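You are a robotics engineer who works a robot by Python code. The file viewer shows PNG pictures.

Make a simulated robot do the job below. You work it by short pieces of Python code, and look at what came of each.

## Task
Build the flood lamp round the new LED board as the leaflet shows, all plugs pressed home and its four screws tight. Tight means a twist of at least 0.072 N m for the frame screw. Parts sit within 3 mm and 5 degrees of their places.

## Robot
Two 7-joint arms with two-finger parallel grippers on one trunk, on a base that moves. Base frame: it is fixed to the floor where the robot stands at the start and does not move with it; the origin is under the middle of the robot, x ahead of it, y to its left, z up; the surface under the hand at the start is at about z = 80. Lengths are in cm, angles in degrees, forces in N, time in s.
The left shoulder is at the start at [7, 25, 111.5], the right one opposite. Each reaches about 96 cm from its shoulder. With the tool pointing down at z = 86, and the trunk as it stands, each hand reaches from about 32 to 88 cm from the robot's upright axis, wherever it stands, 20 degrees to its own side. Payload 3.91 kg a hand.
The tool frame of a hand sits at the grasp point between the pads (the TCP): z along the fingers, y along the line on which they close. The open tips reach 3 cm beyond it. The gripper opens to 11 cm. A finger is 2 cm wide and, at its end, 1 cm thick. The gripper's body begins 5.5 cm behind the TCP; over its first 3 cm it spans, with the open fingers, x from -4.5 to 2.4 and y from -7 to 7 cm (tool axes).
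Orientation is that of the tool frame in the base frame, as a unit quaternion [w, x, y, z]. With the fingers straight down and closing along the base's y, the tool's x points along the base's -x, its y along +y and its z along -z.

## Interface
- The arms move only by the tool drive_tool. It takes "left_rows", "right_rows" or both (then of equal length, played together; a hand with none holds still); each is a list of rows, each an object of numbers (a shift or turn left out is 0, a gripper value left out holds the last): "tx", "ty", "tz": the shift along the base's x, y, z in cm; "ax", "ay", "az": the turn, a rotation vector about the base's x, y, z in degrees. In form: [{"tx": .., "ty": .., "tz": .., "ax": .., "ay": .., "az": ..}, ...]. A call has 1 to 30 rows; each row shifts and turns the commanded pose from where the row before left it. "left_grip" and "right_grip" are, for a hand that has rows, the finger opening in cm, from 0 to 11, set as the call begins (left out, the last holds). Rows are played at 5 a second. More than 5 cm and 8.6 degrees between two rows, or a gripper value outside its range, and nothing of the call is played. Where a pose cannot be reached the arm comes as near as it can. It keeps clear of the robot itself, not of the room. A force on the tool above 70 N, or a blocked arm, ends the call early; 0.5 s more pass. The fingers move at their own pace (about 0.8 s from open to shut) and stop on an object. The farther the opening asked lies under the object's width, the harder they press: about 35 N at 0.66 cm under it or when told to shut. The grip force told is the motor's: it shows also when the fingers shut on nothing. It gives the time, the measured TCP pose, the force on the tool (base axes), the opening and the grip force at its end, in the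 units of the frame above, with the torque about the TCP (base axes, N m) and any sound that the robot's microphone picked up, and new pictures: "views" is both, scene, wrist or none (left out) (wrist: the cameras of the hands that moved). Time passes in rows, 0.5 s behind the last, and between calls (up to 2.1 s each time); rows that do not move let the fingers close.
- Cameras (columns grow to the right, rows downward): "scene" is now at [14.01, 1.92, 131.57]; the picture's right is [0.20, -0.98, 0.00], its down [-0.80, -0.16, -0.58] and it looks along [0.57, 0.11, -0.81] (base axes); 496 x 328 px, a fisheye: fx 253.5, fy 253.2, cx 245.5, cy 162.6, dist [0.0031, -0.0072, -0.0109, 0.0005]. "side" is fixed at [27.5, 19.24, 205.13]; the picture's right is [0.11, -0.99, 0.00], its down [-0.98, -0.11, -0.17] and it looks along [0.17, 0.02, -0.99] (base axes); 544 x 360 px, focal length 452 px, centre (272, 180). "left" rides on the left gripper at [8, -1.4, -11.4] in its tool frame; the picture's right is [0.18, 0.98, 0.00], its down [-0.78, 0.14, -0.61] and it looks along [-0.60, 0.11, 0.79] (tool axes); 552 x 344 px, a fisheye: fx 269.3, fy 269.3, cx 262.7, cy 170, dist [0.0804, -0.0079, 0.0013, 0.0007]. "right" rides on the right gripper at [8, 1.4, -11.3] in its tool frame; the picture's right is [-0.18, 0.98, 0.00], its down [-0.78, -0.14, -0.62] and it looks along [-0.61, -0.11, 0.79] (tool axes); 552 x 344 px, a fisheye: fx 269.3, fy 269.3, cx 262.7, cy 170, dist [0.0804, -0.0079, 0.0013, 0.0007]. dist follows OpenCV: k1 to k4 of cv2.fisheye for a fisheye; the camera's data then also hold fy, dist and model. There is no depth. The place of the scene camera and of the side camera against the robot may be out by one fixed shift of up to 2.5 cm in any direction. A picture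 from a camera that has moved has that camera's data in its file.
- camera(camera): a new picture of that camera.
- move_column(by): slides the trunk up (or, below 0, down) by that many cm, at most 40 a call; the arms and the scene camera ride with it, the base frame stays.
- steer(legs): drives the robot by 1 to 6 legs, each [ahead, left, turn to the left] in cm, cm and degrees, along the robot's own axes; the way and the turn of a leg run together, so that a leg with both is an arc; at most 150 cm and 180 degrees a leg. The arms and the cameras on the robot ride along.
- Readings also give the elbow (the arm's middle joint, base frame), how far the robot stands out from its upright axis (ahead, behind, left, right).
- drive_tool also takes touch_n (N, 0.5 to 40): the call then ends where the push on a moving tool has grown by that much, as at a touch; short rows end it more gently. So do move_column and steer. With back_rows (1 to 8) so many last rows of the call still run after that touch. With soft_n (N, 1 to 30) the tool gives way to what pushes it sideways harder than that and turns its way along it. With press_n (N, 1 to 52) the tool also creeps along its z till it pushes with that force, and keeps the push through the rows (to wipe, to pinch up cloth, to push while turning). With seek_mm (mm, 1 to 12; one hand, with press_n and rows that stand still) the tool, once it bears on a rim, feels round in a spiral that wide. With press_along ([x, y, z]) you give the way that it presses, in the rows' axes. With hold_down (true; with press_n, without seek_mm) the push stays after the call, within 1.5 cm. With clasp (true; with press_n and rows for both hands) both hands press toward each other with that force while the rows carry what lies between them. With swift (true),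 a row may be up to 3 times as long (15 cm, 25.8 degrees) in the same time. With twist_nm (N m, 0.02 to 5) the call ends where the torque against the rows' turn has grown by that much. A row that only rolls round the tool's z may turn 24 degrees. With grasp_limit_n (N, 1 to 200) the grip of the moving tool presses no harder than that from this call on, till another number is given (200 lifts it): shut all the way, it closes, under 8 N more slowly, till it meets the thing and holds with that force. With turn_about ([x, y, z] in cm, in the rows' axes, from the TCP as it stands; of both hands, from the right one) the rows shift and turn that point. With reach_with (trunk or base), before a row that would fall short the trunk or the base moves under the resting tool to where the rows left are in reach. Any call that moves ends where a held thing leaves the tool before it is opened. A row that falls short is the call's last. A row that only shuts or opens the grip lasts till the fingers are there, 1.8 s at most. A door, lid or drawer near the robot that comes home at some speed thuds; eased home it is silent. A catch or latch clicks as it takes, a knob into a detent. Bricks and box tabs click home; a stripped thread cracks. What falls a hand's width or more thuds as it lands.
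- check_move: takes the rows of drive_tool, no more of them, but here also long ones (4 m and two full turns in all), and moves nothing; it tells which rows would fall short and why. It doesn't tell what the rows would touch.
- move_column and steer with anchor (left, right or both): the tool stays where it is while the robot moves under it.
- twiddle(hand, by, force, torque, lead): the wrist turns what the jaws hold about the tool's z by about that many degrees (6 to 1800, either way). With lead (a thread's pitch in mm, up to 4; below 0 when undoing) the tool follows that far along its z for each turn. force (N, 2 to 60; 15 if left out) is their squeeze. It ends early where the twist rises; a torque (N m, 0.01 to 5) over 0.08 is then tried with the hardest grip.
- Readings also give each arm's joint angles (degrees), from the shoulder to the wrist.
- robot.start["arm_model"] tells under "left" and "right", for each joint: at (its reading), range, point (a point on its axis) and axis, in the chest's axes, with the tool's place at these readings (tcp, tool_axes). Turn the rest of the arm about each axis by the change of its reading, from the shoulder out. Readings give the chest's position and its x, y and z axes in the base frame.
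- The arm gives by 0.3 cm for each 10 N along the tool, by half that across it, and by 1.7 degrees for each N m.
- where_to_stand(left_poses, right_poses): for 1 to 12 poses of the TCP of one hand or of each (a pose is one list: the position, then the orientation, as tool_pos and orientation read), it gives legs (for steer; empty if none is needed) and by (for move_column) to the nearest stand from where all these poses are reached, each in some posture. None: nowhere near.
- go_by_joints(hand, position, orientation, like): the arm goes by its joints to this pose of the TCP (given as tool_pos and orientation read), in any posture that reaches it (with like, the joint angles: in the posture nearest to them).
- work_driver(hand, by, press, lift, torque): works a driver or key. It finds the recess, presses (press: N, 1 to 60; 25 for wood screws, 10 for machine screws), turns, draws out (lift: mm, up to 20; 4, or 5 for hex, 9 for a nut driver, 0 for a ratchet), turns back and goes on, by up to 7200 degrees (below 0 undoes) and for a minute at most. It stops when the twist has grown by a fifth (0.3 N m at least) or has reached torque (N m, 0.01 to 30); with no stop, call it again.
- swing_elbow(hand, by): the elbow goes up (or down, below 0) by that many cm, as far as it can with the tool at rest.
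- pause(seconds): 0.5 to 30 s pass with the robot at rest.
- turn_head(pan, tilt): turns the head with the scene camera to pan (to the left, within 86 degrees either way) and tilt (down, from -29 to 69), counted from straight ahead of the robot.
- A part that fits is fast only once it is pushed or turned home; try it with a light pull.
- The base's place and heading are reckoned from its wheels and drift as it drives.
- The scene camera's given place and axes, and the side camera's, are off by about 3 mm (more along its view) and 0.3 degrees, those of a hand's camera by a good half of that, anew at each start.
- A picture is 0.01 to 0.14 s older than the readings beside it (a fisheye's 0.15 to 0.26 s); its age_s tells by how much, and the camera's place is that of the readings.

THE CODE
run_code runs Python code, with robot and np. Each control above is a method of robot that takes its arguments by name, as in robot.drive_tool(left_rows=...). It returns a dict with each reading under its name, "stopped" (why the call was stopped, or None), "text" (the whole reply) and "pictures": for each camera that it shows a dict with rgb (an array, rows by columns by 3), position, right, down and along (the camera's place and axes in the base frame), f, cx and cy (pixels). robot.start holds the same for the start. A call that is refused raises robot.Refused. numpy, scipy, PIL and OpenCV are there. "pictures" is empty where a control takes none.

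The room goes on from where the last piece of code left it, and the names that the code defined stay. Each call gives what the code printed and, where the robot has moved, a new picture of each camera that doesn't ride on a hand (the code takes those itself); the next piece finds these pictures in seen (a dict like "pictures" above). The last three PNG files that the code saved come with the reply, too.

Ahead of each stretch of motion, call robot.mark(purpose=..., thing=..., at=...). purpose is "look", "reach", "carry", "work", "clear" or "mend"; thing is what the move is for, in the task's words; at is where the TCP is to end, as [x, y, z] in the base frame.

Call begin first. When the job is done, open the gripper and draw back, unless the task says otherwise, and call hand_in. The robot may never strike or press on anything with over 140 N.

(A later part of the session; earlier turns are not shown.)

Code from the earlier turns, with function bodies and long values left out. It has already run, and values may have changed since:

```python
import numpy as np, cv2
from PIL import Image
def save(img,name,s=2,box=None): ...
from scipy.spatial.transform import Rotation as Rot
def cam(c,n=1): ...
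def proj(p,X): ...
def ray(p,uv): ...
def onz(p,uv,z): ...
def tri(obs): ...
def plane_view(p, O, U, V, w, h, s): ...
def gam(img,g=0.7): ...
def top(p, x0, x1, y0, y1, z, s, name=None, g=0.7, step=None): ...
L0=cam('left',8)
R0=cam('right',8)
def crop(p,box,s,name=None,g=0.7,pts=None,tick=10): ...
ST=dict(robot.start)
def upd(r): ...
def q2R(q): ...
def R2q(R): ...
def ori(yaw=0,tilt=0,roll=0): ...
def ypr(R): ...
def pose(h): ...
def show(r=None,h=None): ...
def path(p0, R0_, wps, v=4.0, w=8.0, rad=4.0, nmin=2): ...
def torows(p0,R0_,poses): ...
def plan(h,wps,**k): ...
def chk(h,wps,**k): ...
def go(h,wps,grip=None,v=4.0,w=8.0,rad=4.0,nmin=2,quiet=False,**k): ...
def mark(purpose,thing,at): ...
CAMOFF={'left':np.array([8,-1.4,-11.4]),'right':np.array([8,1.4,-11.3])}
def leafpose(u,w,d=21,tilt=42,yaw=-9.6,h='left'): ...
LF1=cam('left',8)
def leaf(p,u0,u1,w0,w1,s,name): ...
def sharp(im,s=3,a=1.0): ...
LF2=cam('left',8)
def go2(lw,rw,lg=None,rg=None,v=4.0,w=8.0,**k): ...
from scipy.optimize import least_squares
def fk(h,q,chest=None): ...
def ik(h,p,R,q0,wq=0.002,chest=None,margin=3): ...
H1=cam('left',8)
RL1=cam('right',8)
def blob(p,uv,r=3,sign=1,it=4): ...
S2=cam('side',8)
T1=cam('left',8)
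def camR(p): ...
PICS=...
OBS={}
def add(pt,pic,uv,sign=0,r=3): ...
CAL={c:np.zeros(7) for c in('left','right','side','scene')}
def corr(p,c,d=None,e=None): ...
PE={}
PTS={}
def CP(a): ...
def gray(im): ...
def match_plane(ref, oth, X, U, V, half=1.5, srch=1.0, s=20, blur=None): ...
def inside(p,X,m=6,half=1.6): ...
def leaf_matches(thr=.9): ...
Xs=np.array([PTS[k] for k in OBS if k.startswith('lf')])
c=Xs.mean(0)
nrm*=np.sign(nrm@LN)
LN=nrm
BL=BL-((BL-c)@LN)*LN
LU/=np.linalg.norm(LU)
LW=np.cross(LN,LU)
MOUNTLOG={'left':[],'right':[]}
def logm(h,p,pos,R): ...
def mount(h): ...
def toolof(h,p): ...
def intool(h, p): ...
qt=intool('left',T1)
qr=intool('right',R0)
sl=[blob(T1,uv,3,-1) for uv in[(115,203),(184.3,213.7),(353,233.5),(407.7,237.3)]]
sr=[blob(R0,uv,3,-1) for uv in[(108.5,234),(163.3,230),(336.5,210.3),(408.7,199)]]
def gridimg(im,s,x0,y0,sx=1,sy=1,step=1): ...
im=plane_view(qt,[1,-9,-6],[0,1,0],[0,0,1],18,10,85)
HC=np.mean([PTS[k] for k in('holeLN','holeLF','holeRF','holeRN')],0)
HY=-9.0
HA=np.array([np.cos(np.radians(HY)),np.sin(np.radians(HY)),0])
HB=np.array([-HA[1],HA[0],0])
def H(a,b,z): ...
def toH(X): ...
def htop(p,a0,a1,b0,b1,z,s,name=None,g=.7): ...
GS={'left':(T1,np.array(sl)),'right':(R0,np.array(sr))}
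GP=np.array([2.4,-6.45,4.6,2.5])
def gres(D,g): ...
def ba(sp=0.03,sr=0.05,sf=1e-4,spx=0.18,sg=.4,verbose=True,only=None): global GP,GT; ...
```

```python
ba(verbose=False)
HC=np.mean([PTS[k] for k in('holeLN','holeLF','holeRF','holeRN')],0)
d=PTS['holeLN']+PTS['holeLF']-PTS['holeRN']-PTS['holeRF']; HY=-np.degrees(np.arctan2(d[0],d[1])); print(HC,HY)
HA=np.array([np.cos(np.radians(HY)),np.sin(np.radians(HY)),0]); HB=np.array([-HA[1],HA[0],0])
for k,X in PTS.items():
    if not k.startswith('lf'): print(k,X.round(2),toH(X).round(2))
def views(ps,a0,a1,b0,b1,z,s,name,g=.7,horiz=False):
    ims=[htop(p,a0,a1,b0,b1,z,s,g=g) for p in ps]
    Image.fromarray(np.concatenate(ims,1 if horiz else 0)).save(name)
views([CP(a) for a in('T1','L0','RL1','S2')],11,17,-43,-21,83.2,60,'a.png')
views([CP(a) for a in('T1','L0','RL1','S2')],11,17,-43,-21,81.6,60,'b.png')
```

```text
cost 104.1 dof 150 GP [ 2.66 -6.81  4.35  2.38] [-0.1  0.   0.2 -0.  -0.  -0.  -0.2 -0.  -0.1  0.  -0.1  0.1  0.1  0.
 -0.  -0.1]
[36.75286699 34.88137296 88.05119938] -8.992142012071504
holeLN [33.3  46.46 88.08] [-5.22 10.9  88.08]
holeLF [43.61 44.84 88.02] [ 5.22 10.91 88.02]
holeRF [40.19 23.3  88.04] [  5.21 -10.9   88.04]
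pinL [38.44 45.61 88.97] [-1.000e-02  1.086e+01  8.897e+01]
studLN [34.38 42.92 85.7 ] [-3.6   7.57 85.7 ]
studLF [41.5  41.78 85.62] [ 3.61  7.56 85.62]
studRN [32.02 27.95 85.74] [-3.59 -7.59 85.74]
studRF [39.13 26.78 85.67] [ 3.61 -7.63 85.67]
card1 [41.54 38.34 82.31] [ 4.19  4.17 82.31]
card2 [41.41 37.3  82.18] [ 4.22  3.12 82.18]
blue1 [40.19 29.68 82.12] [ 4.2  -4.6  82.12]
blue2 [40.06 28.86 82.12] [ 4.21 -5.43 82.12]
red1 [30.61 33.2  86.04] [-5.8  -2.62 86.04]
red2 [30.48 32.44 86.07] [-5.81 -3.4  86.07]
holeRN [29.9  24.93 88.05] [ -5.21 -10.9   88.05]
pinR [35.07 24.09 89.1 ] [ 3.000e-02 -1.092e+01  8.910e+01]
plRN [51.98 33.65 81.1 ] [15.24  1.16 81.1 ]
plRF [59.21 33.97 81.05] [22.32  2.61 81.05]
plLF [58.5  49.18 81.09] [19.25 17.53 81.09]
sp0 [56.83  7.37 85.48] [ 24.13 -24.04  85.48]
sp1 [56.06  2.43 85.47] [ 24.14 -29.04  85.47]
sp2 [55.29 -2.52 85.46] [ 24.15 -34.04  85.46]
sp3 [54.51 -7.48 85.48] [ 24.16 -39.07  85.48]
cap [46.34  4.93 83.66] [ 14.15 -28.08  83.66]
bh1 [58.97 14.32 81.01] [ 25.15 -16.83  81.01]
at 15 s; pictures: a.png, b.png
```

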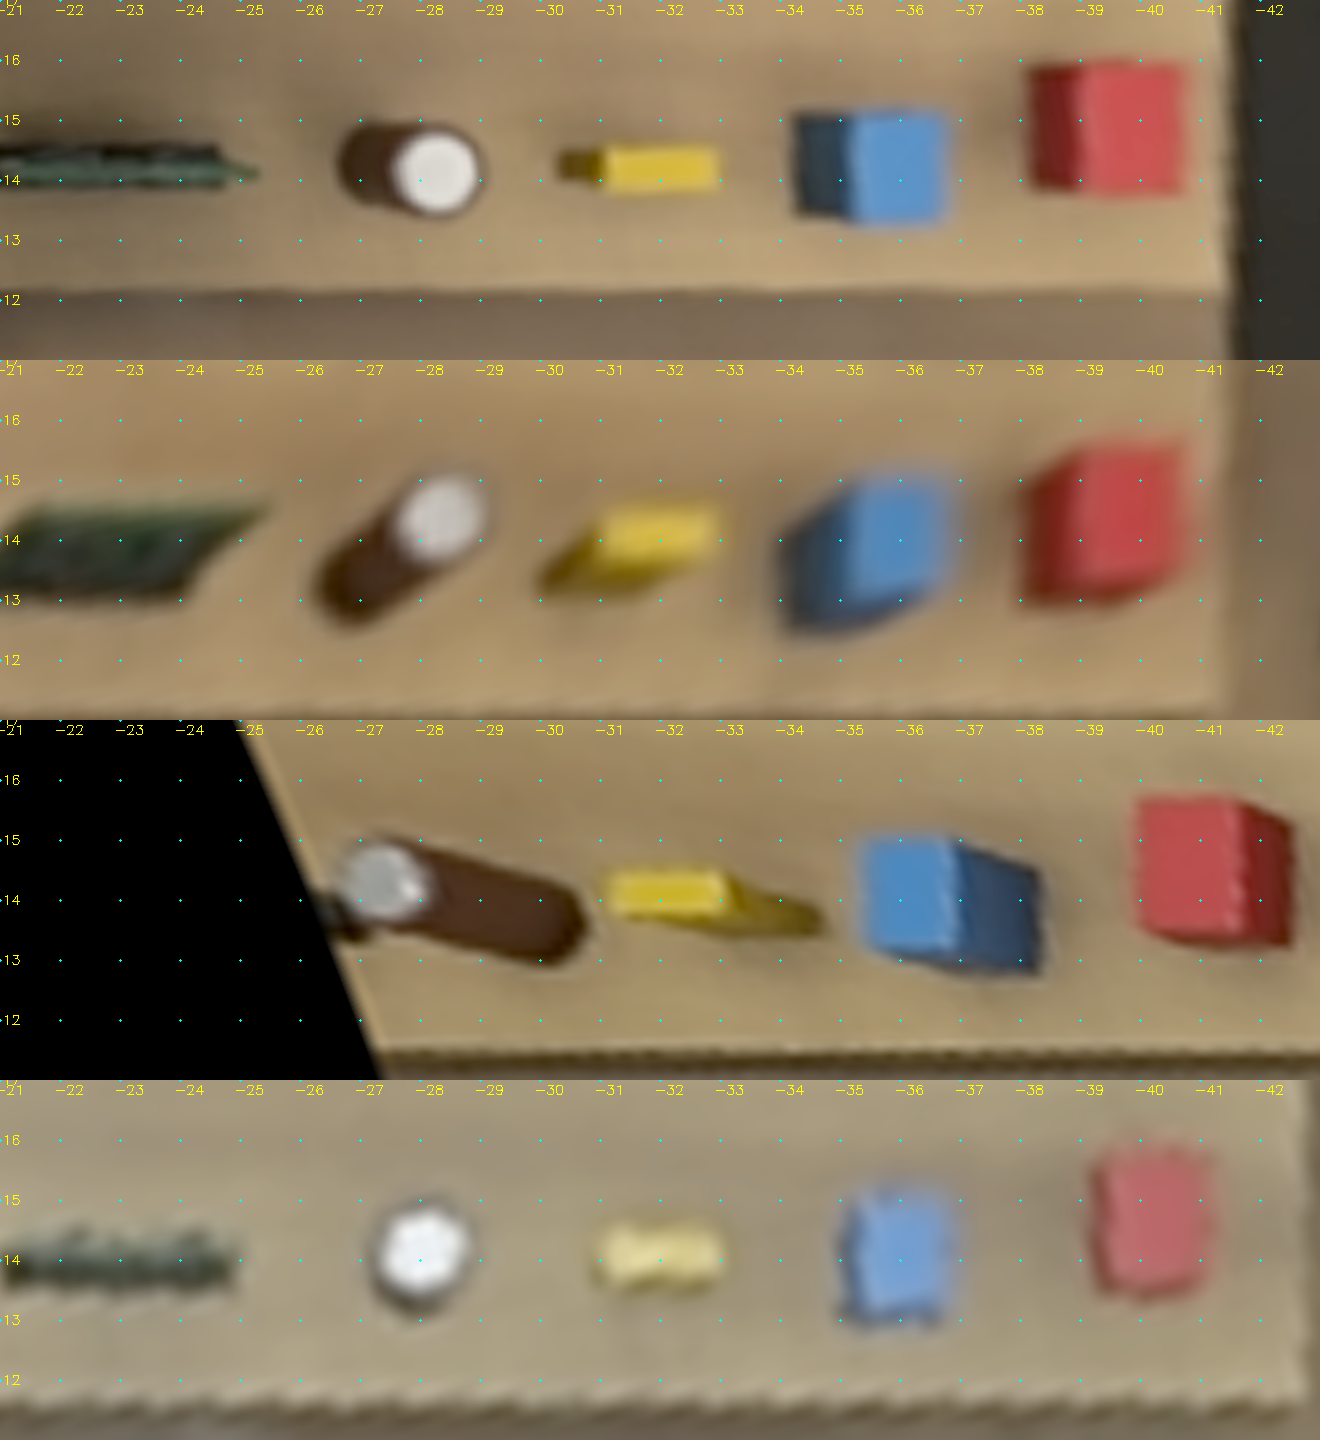

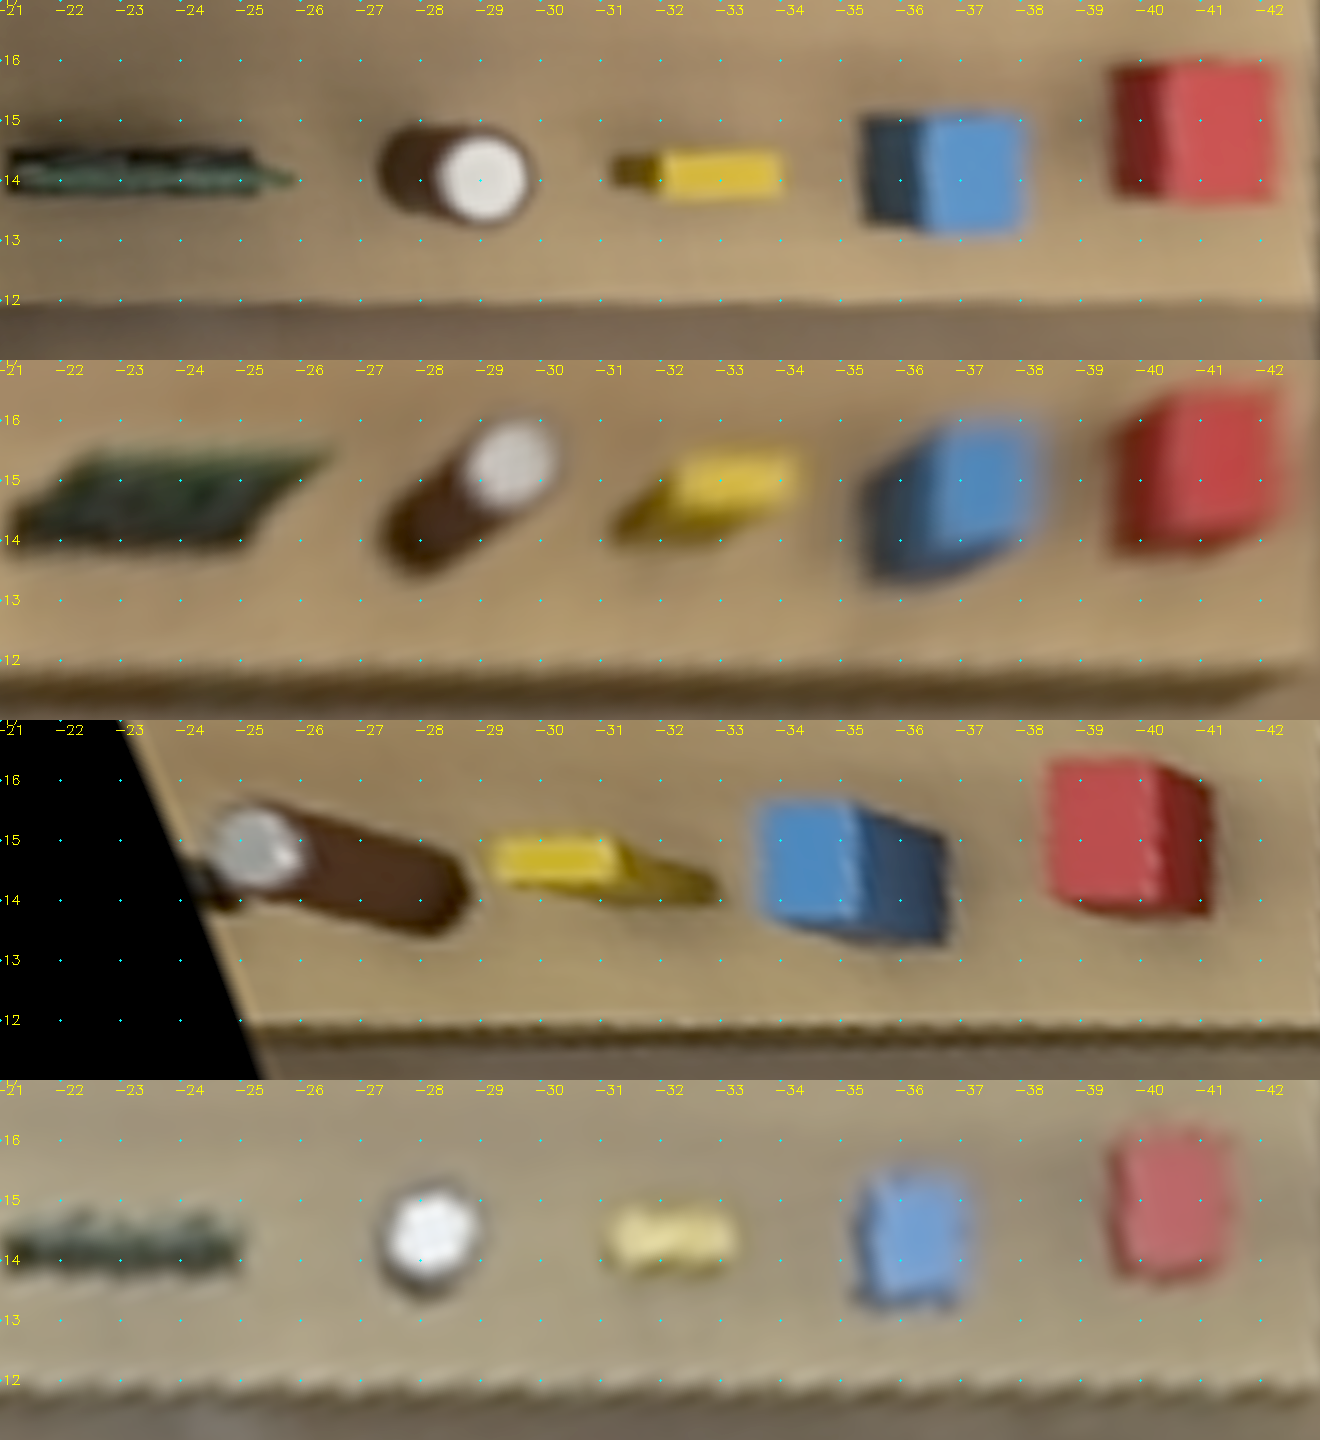

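```python
from scipy.ndimage import map_coordinates
def pose(h):
    p=robot.camera(camera=h)['pictures'][h]
    return toolof(h,p)
def snap(h,name=None,n=6):
    p=cam(h,n)
    if h in MOUNTLOG and np.linalg.norm(ST[h+'_wrist_force'])<3: 
        key=tuple(ST[h+'_tool_pos'])
        if key not in SEENK: SEENK.add(key); 
    if name: PICS[name]=(p,h)
    q=corr(p,h)
    if h in MOUNTLOG: q['tool']=toolof(h,p)
    return q
SEENK=set()
def where(h):
    p,R=pose(h); print(h,'true',p.round(2),'H',toH(p).round(2),'ypr',ypr(R)); return p,R
def poly(P,closed=True,n=8,m=.15):
    P=np.asarray(P,float); out=[]
    for i in range(len(P)-(0 if closed else 1)):
        A,B=P[i],P[(i+1)%len(P)]; t=np.linspace(m,1-m,n)[:,None]
        out.append(np.concatenate([A+(B-A)*t,np.tile((B-A)/np.linalg.norm(B-A),(n,1))],1))
    return np.concatenate(out)
def circ(c,r,U=np.array([1.,0,0]),V=np.array([0,1.,0]),n=24,a0=0,a1=360):
    t=np.radians(np.linspace(a0,a1,n,endpoint=False))[:,None]
    return np.concatenate([c+r*(np.cos(t)*U+np.sin(t)*V),-np.sin(t)*U+np.cos(t)*V],1)
def fit_edges(ps,model,x0,sig,srch=(3,2,1.5),gmin=2):
    # model(x,i)-> (n,6) points + tangents for picture i
    x=np.array(x0,float); x0=x.copy(); sig=np.array(sig,float)
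    for sr in srch:
        T=[]
        for i,p in enumerate(ps):
            M=model(x,i); uv=proj(p,M[:,:3]); t=proj(p,M[:,:3]+.01*M[:,3:])-uv; t/=np.linalg.norm(t,axis=1)[:,None]; nn=np.stack([-t[:,1],t[:,0]],1)
            s=np.arange(-sr-.5,sr+.51,.1); Q=uv[:,None]+s[None,:,None]*nn[:,None]
            pr=np.stack([map_coordinates(p['rgb'][...,c].astype(float),[Q[...,1],Q[...,0]],order=3,mode='nearest') for c in range(3)],-1)
            g=np.linalg.norm(pr[:,10:]-pr[:,:-10],axis=-1); j=g.argmax(1); gm=g.max(1)
            ok=(j>0)&(j<g.shape[1]-1)&(gm>gmin)&(uv[:,0]>2)&(uv[:,1]>2)&(uv[:,0]<p['rgb'].shape[1]-3)&(uv[:,1]<p['rgb'].shape[0]-3)
            T.append((uv+s[5:-5][j][:,None]*nn,nn,ok))
        def f(x):
            return np.concatenate([(((proj(p,model(x,i)[:,:3])-T[i][0])*T[i][1]).sum(1)*T[i][2])/.25 for i,p in enumerate(ps)]+[(x-x0)/sig])
        s=least_squares(f,x,loss='soft_l1'); x=s.x
    n=sum(t[2].sum() for t in T); r=s.fun[:-len(x)]*.25
    print('fit',x.round(3),'n',n,'/',len(r),'rms',np.sqrt((r**2).sum()/max(n,1)).round(2))
    return x
def overlay(ps,Ms,name,s=10,pad=18,g=.7):
    ims=[]
    for p,M in zip(ps,Ms):
        uv=proj(p,M[:,:3]); box=(int(uv[:,0].min()-pad),int(uv[:,1].min()-pad),int(uv[:,0].max()+pad),int(uv[:,1].max()+pad))
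        ims.append(crop(p,box,s,g=g,pts=uv))
    h=max(i.shape[0] for i in ims); ims=[np.pad(i,((0,h-i.shape[0]),(0,4),(0,0))) for i in ims]
    Image.fromarray(np.concatenate(ims,1)).save(name)
def rectH(a,b,z,la,lb,yaw=0):
    c,s=np.cos(np.radians(yaw)),np.sin(np.radians(yaw))
    return np.array([H(a+c*i*la/2-s*j*lb/2,b+s*i*la/2+c*j*lb/2,z) for i,j in((1,1),(1,-1),(-1,-1),(-1,1))])
ps=[CP(a) for a in('T1','RL1','L0')]
xb=fit_edges(ps,lambda x,i:poly(rectH(*x)),[14.15,-36.05,83.15,1.9,1.5,0],[.2,.2,.3,.2,.2,2])
xy=fit_edges(ps,lambda x,i:poly(rectH(*x)),[14.15,-32.05,83.1,.7,1.85,0],[.2,.2,.3,.2,.2,2])
xr=fit_edges(ps,lambda x,i:poly(rectH(*x)),[14.75,-40.1,82.75,2.2,1.7,0],[.2,.2,.3,.2,.2,2])
g=H(xb[0],xb[1],85.0)
mark('reach','blue plug-in part',g)
go('left',[(H(xb[0],xb[1]+.5,92),ori(HY-10)),(H(xb[0],xb[1],88.3),ori(HY))],grip=3.0)
where('left')
B1=snap('left','B1')
x=fit_edges([B1],lambda x,i:poly(rectH(*x)),xb,[.2,.2,.001,.2,.2,2])
overlay([B1],[poly(rectH(*x))],'a.png',pad=45)
save(gam(B1['rgb']),'b.png',2.5)
```

```text
fit [ 14.158 -36.069  83.096   1.844   1.568   0.835] n 92 / 96 rms 0.21
fit [ 14.145 -32.061  83.121   0.684   1.882   1.663] n 96 / 96 rms 0.16
fit [ 1.4789e+01 -4.0346e+01  8.2660e+01  2.3510e+00  1.7860e+00  2.8000e-02] n 90 / 96 rms 0.46
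left [44.94, -2.83, 88.37] ypr [-9.06 -0.19 -0.47] F [-0.2, 0.8, -0.5] M [0.01, 0.0, 0.0] w 3.02 g 0.1 J [89.8, 16.4, -95.5, 111.2, 87.7, -84.5, 85.8] elb [45.88, 34.51, 111.03]
 t 17.7 stopped None ["left joints allow a turn about the tool's z of: [250.0, -90.0]"]
left true [44.93 -2.78 88.2 ] H [ 13.96 -35.92  88.2 ] ypr [-9.04 -0.09 -0.41]
fit [ 14.24  -35.982  83.096   1.743   1.569   2.544] n 28 / 32 rms 0.37
at 18 s; pictures: scene, side, a.png, b.png
```

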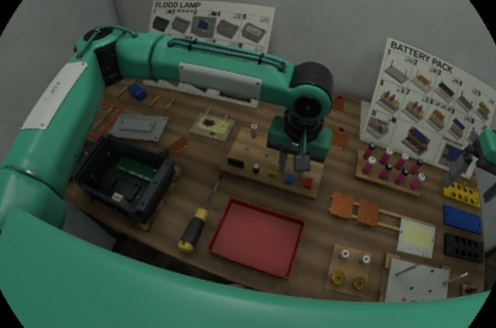

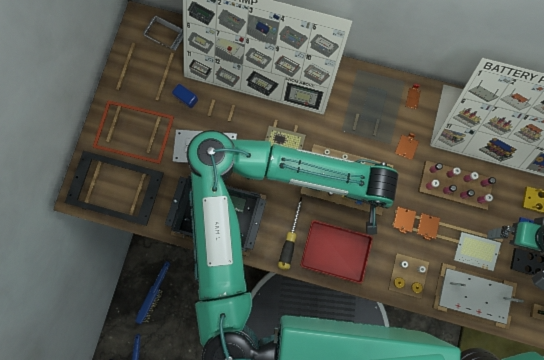

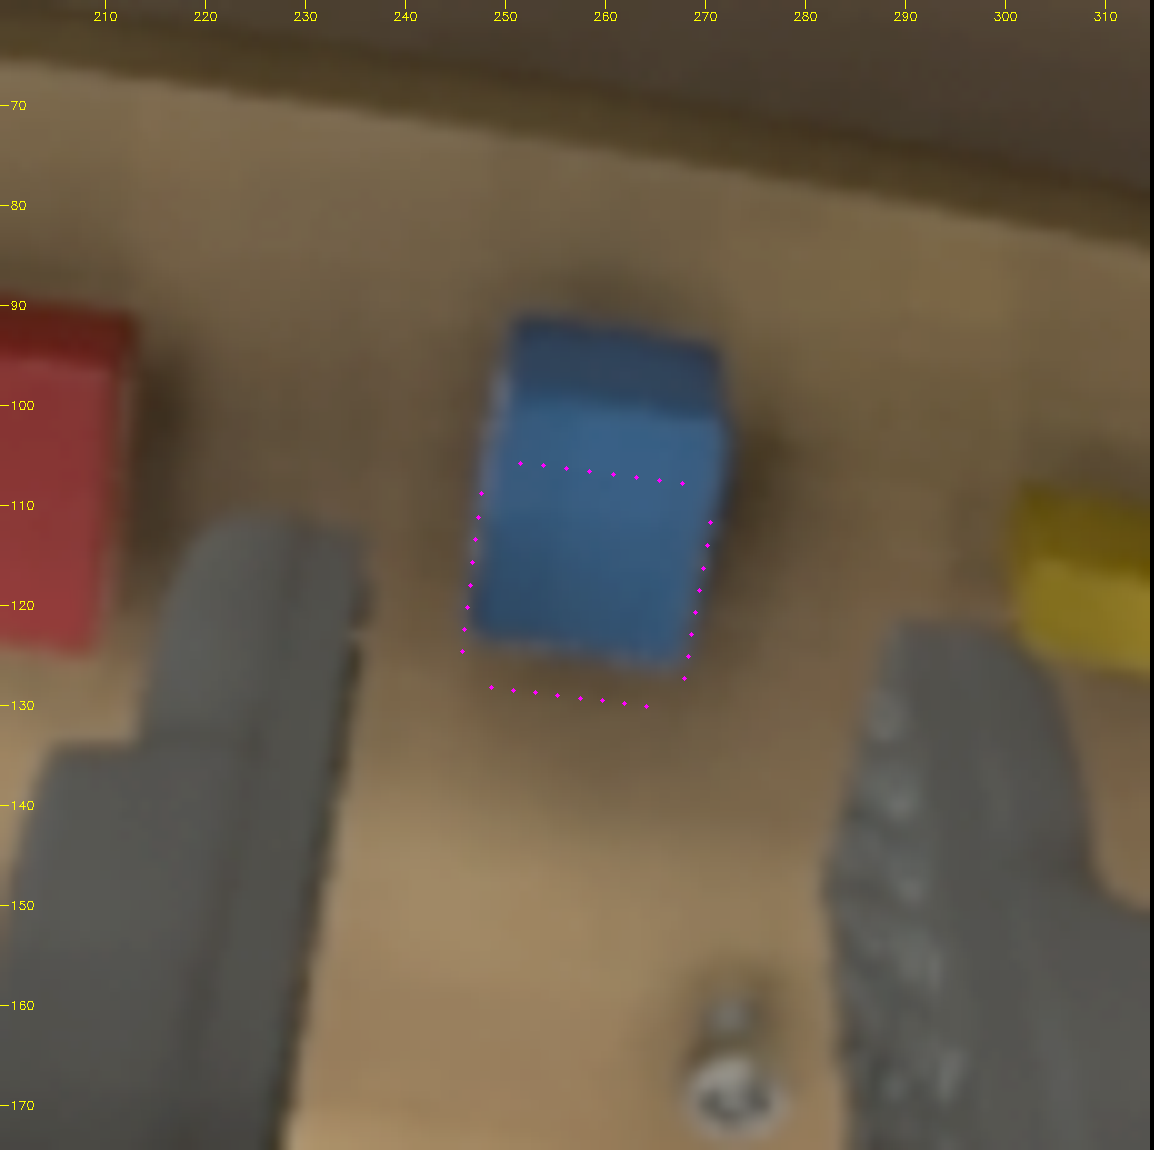

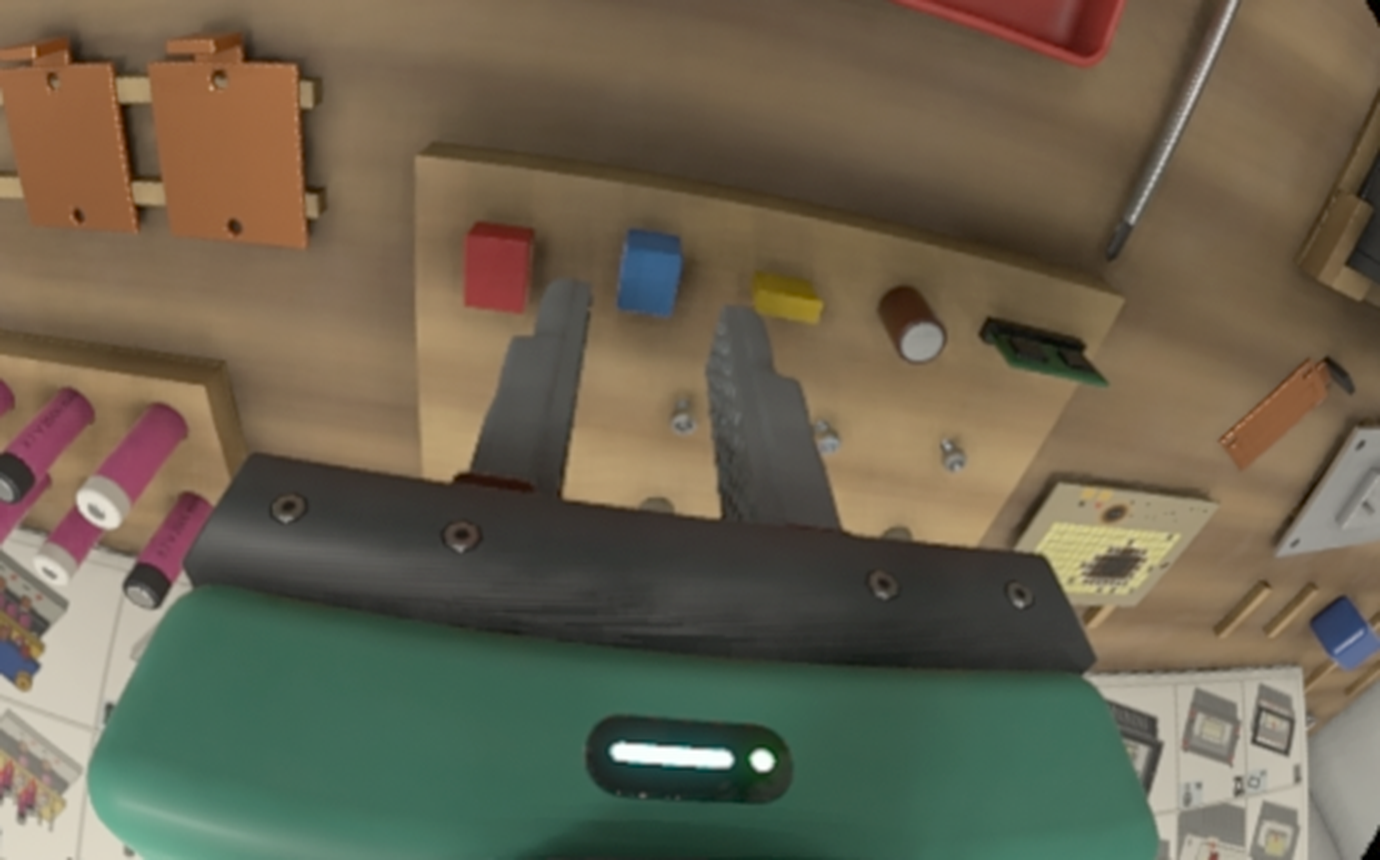

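```python
r=robot.camera(camera='left'); print(r['text'][:600], r['pictures']['left']['age_s'])
B2=snap('left','B2'); where('left')
print(B1['position'],B2['position'],np.degrees((camR(B1).inv()*camR(B2)).magnitude()))
for p in (B1,B2): print(blob(p,(367.5,136.5),8,1),blob(p,(94,90.5),3,-1),blob(p,(272.7,169.5),3,-1), proj(p,PTS['cap']))
x=fit_edges([B2],lambda x,i:poly(rectH(*x)),xb,[.2,.2,.001,.2,.2,2])
overlay([B2],[poly(rectH(*xb))],'a.png',pad=45)
```

```text
taken 0.186
left true [44.93 -2.78 88.2 ] H [ 13.96 -35.92  88.2 ] ypr [-9.04 -0.09 -0.41]
[36.74487    -2.71203505 99.7957028 ] [36.74487    -2.71203505 99.7957028 ] 0.0
[367.86964065 136.99338744] [93.12508479 90.12455555] [273.29793687 169.93382106] [365.59754837 140.49121243]
[367.87637865 136.98953871] [93.14126992 90.13478884] [273.07976219 169.95761685] [365.59754837 140.49121243]
fit [ 14.245 -35.982  83.096   1.734   1.57    2.984] n 27 / 32 rms 0.46
at 18 s; pictures: a.png
```

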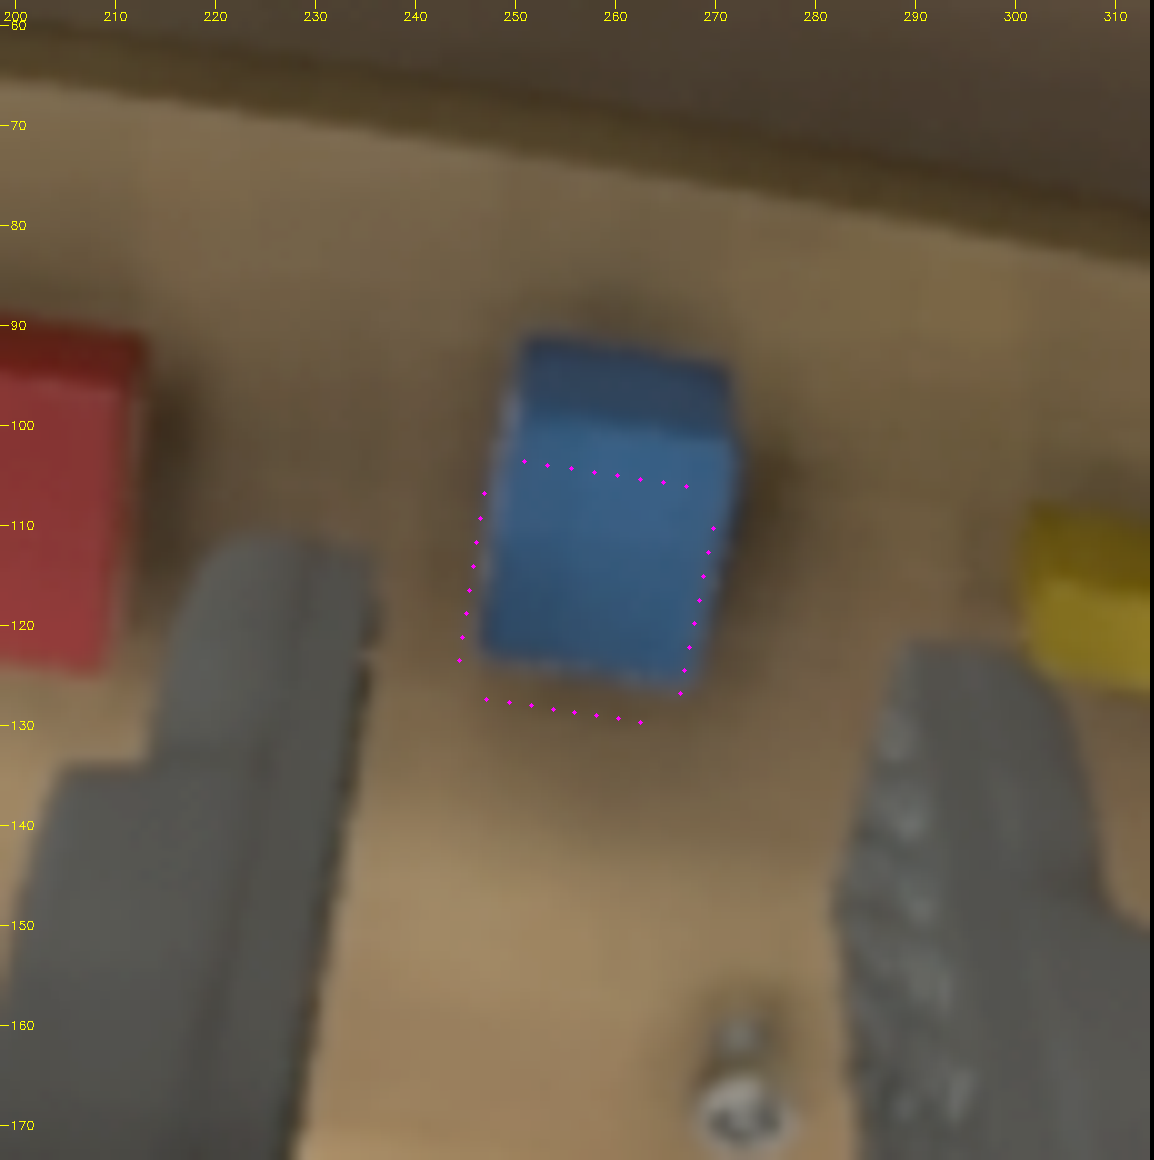

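```python
crop(B2,(0,0,280,130),5,'a.png'); crop(B2,(260,100,552,260),5,'b.png')
crop(S2,(380,190,520,280),9,'c.png')
```

```text
at 18 s; pictures: a.png, b.png, c.png
```

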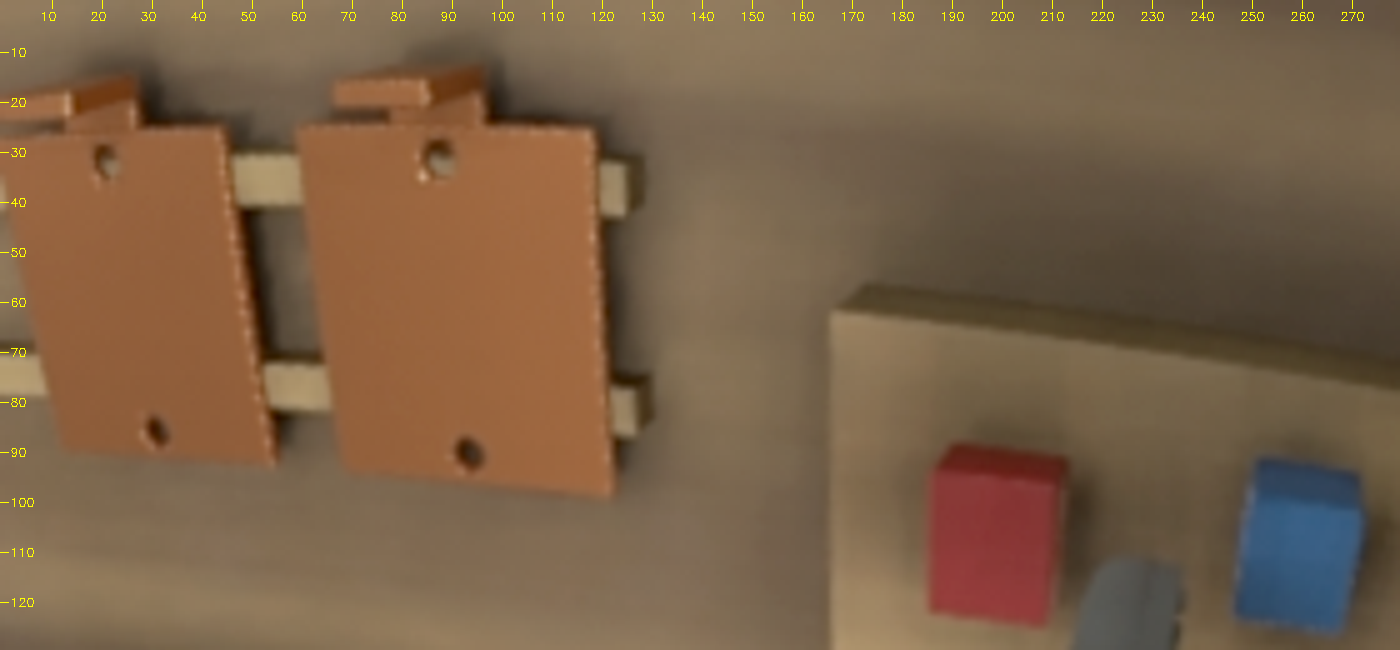

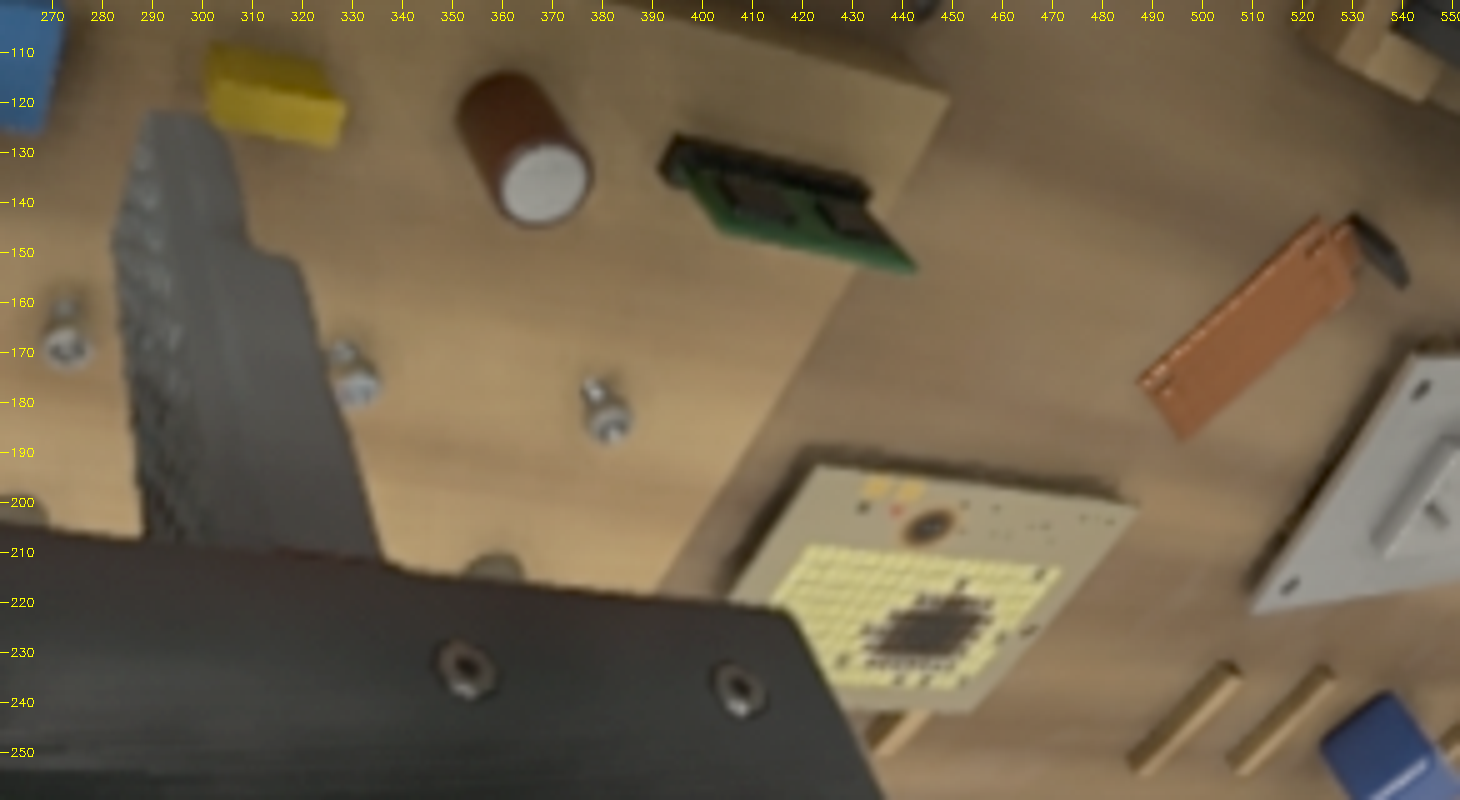

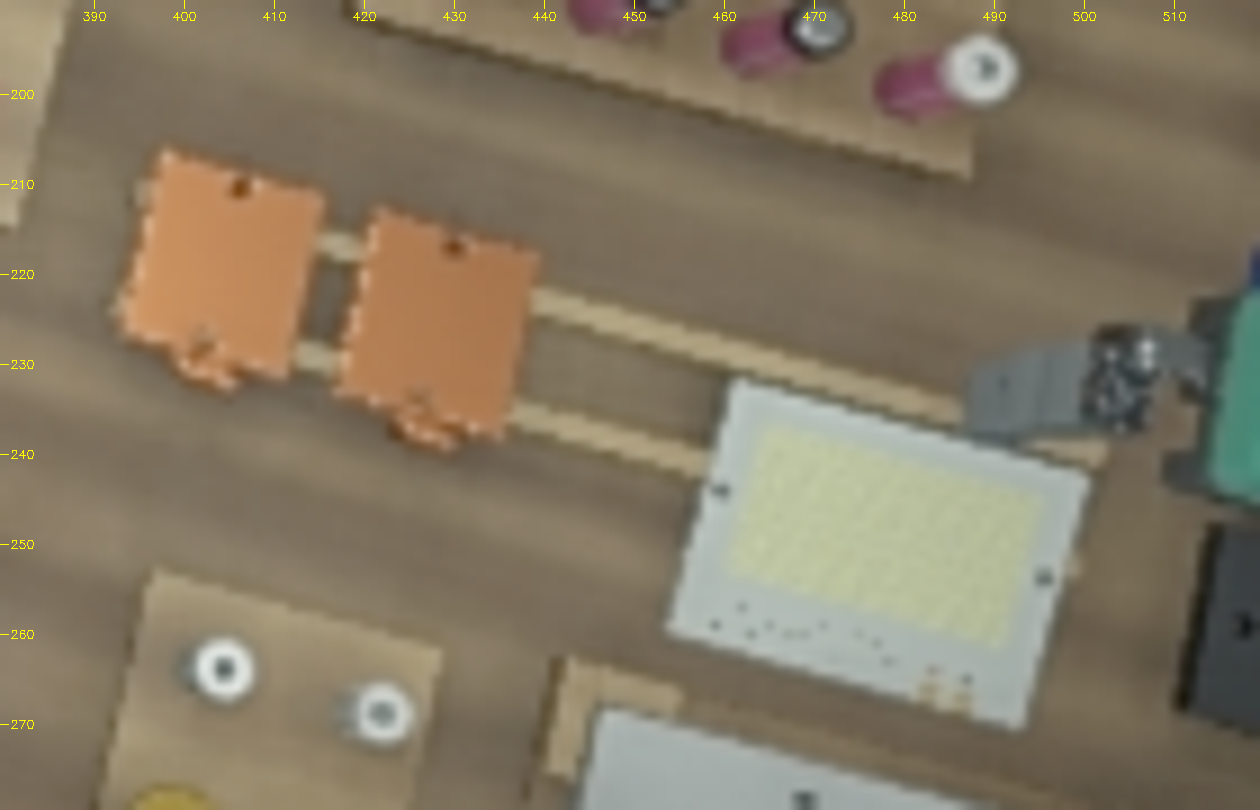

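```python
add('cap','B2',(367.9,137),1,8)
add('cu1','B2',(93.2,90.2),-1); add('cu1','RL1',(420,64.3),-1); add('cu1','S2',(406.2,210.3),-1,2)
add('cu2','B2',(31,85.7),-1); add('cu2','RL1',(373.7,68),-1); add('cu2','S2',(430,217),-1,2)
add('plRN','B2',(544,177.3),-1); add('plRF','B2',(517.5,216.7),-1); add('bh2','B2',(465.3,225.7),-1,2)
add('led1','RL1',(298.7,37),-1); add('led1','S2',(459.6,244),-1,2); add('led2','RL1',(218.3,51),-1); add('led2','S2',(495.6,253.7),-1,2)
add('blueT','B2',(259.0,112.3))
for a in('T1','RL1'):
    x=fit_edges([CP(a)],lambda x,i:poly(rectH(*x)),xb,[.2,.2,.001,.2,.2,2]); add('blueT',a,proj(CP(a),H(*x[:3])))
x=fit_edges([B2],lambda x,i:poly(rectH(*x)),xb+[-.3,.05,0,0,0,0],[.2,.2,.001,.2,.2,2]); add('blueT','B2',proj(B2,H(*x[:3])))
ba(sp=.03,sr=.05); ba(sp=.08,sr=.12)
```

```text
far led1 S2 [459.6 244. ] [457.5 243.7]
fit [ 14.181 -36.066  83.096   1.86    1.573   0.568] n 32 / 32 rms 0.19
fit [ 14.115 -36.059  83.096   1.906   1.542   2.119] n 32 / 32 rms 0.45
fit [ 13.825 -36.009  83.096   1.874   1.607   2.004] n 32 / 32 rms 0.26
left [ 0.091  0.099 -0.302  0.01   0.256 -0.024 -0.   ] sd [0.022 0.052 0.044 0.051 0.047 0.035 0.   ]
right [ 0.074  0.342 -0.148  0.184 -0.033 -0.137 -0.   ] sd [0.024 0.053 0.046 0.074 0.055 0.044 0.   ]
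side [ 0.06   0.784 -0.497 -0.003  0.031 -0.159  0.   ] sd [0.367 0.435 0.109 0.2   0.165 0.044 0.   ]
scene [0.349 0.921 0.007 0.067 0.146 0.129 0.   ] sd [0.223 0.304 0.284 0.326 0.259 0.173 0.   ]
L0 19 rms 0.11 [-0.04  0.04 -0.01  0.08  0.07 -0.01] []
H1 42 rms 0.1 [ 0.04 -0.02  0.02 -0.02 -0.04  0.07] []
T1 9 rms 0.1 [-0.05  0.04 -0.03  0.04  0.08 -0.02] []
LF1 15 rms 0.03 [-0.01 -0.01 -0.03 -0.    0.03 -0.02] []
LF2 28 rms 0.06 [-0.01 -0.01  0.01 -0.12  0.    0.01] []
R0 34 rms 0.08 [-0.03  0.03 -0.    0.09  0.03  0.01] []
RL1 8 rms 0.09 [ 0.01 -0.03 -0.02 -0.09  0.01 -0.01] []
S2 18 rms 0.13 [-0. -0.  0. -0. -0.  0.] []
C2 4 rms 0.08 [-0. -0. -0. -0. -0. -0.] []
B2 7 rms 0.12 [ 0.09 -0.03  0.05  0.06 -0.13 -0.12] []
cost 164.1 dof 167 GP [ 2.5  -6.82  4.46  2.45] [-0.1  0.2  0.1  0.   0.1 -0.2 -0.1 -0.2 -0.   0.1  0.   0.2  0.1  0.
 -0.1 -0.1]
left [ 0.126  0.006 -0.24  -0.027  0.167 -0.043  0.   ] sd [0.041 0.082 0.077 0.083 0.08  0.058 0.   ]
right [ 0.052  0.243 -0.085  0.092 -0.041 -0.128 -0.   ] sd [0.044 0.083 0.078 0.122 0.096 0.067 0.   ]
side [-0.117  0.894 -0.397  0.046  0.114 -0.146  0.   ] sd [0.404 0.459 0.163 0.211 0.181 0.066 0.   ]
scene [0.296 0.95  0.089 0.06  0.166 0.105 0.   ] sd [0.248 0.329 0.308 0.326 0.267 0.197 0.   ]
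L0 19 rms 0.1 [-0.04  0.07 -0.01  0.1   0.05 -0.01] []
H1 42 rms 0.09 [ 0.06 -0.05  0.06  0.01 -0.05  0.07] []
T1 9 rms 0.06 [-0.04  0.04 -0.02  0.01  0.04 -0.05] []
LF1 15 rms 0.03 [-0.04 -0.02 -0.05 -0.01  0.06 -0.01] []
LF2 28 rms 0.05 [-0.05  0.01  0.   -0.2   0.02 -0.  ] []
R0 34 rms 0.07 [-0.02  0.07 -0.03  0.08  0.05 -0.01] []
RL1 8 rms 0.08 [ 0.01 -0.06 -0.02 -0.06  0.02  0.01] []
S2 18 rms 0.13 [-0.  0.  0. -0. -0.  0.] []
C2 4 rms 0.09 [-0.   -0.   -0.   -0.01 -0.01 -0.02] []
B2 7 rms 0.07 [ 0.11 -0.06  0.06  0.14 -0.17 -0.13] []
cost 94.8 dof 167 GP [ 2.6  -6.77  4.41  2.42] [-0.1  0.1  0.1 -0.   0.  -0.1 -0.1 -0.1 -0.   0.   0.   0.1  0.1  0.
 -0.1 -0.1]
at 18 s; pictures: none, as the robot has not moved
```

```python
def ba2(**k): ba(sp=.07,sr=.1,**k)
ba2(verbose=False)
def setH():
    global HC,HY,HA,HB
    HC=np.mean([PTS[k] for k in('holeLN','holeLF','holeRF','holeRN')],0)
    d=PTS['holeLN']+PTS['holeLF']-PTS['holeRN']-PTS['holeRF']; HY=-np.degrees(np.arctan2(d[0],d[1])); print(HC.round(2),round(HY,2))
    HA=np.array([np.cos(np.radians(HY)),np.sin(np.radians(HY)),0]); HB=np.array([-HA[1],HA[0],0])
setH()
print({k:toH(X).round(2).tolist() for k,X in PTS.items() if not k.startswith('lf')})
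def toolE(a):
    p,h=PICS[a]; q=corr(p,h,np.zeros(7),PE.get(a)); return toolof(h,q)
EST={}
def rawpose(h):
    p1,R1=toolof(h,robot.camera(camera=h)['pictures'][h]); p2,R2=np.array(ST[h+'_tool_pos'],float),q2R(ST[h+'_orientation'])
    return (p1+p2)/2,Rot.concatenate([R1,R2]).mean()
def pose(h):
    if h in EST and EST[h][0]==tuple(ST[h+'_tool_pos']): return EST[h][1]
    return rawpose(h)
def setest(h,pr): EST[h]=(tuple(ST[h+'_tool_pos']),pr)
def hold(h,grip=None,n=1,**k):
    a={h+'_rows':[{}]*n}
    if grip is not None: a[h+'_grip']=grip
    r=upd(robot.drive_tool(**a,**k)); show(r,h); return r
setest('left',toolE('B2')); where('left')
g=PTS['blueT'].copy(); g[2]=85.05
mark('reach','blue plug-in part',g)
go('left',[(g,ori(HY))],v=1.5); where('left')
hold('left',.8)
B3=snap('left'); crop(B3,(200,70,330,190),9,'a.png');
```

```text
cost 101.4 dof 167 GP [ 2.59 -6.79  4.42  2.42] [-0.1  0.1  0.1  0.   0.  -0.1 -0.1 -0.1 -0.1  0.  -0.   0.2  0.1  0.
 -0.1 -0.1]
[36.71 34.91 88.13] -9.09
{'holeLN': [-5.22, 10.89, 88.16], 'holeLF': [5.22, 10.9, 88.08], 'holeRF': [5.2, -10.89, 88.13], 'pinL': [-0.01, 10.85, 89.03], 'studLN': [-3.61, 7.56, 85.79], 'studLF': [3.6, 7.55, 85.69], 'studRN': [-3.59, -7.58, 85.85], 'studRF': [3.61, -7.62, 85.77], 'card1': [4.18, 4.16, 82.4], 'card2': [4.21, 3.12, 82.27], 'blue1': [4.19, -4.59, 82.22], 'blue2': [4.19, -5.42, 82.22], 'red1': [-5.8, -2.61, 86.15], 'red2': [-5.81, -3.39, 86.17], 'holeRN': [-5.2, -10.89, 88.15], 'pinR': [0.03, -10.9, 89.19], 'plRN': [15.23, 1.15, 81.1], 'plRF': [22.3, 2.61, 81.11], 'plLF': [19.22, 17.51, 81.17], 'sp0': [24.13, -24.0, 85.52], 'sp1': [24.14, -29.0, 85.51], 'sp2': [24.16, -34.0, 85.5], 'sp3': [24.18, -39.02, 85.51], 'cap': [14.16, -28.04, 83.73], 'bh1': [25.14, -16.8, 81.08], 'bh2': [24.97, -6.81, 80.94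], 'cu1': [15.08, -49.55, 80.96], 'cu2': [15.13, -56.26, 80.93], 'led2': [9.99, -75.44, 81.35], 'blueT': [14.16, -36.04, 83.13]}
left true [45.07 -2.83 88.29] H [ 14.23 -35.94  88.29] ypr [-9.17  0.04 -0.27]
left [45.09, -2.86, 85.11] ypr [-9.18 -0.12  0.11] F [0.4, -0.2, 0.6] M [-0.01, 0.01, -0.02] w 3.02 g 0.1 J [87.2, 15.6, -97.7, 110.2, 84.6, -83.1, 85.8] elb [46.09, 33.73, 109.16]
 t 19.0 stopped None ["left joints allow a turn about the tool's z of: [250.0, -90.0]"]
left true [45.03 -2.89 85.03] H [ 14.2  -36.01  85.03] ypr [-9.19 -0.17  0.13]
left [45.03, -3.04, 85.01] ypr [-9.06  0.19  0.47] F [-0.3, -0.8, 0.2] M [0.02, -0.02, 0.01] w 1.47 g 22.4 J [87.3, 15.5, -97.8, 110.4, 84.2, -83.2, 86.2] elb [45.94, 33.53, 109.27]
 t 19.5 stopped None ["left joints allow a turn about the tool's z of: [250.0, -90.0]"]
at 20 s; pictures: scene, side, a.png
```

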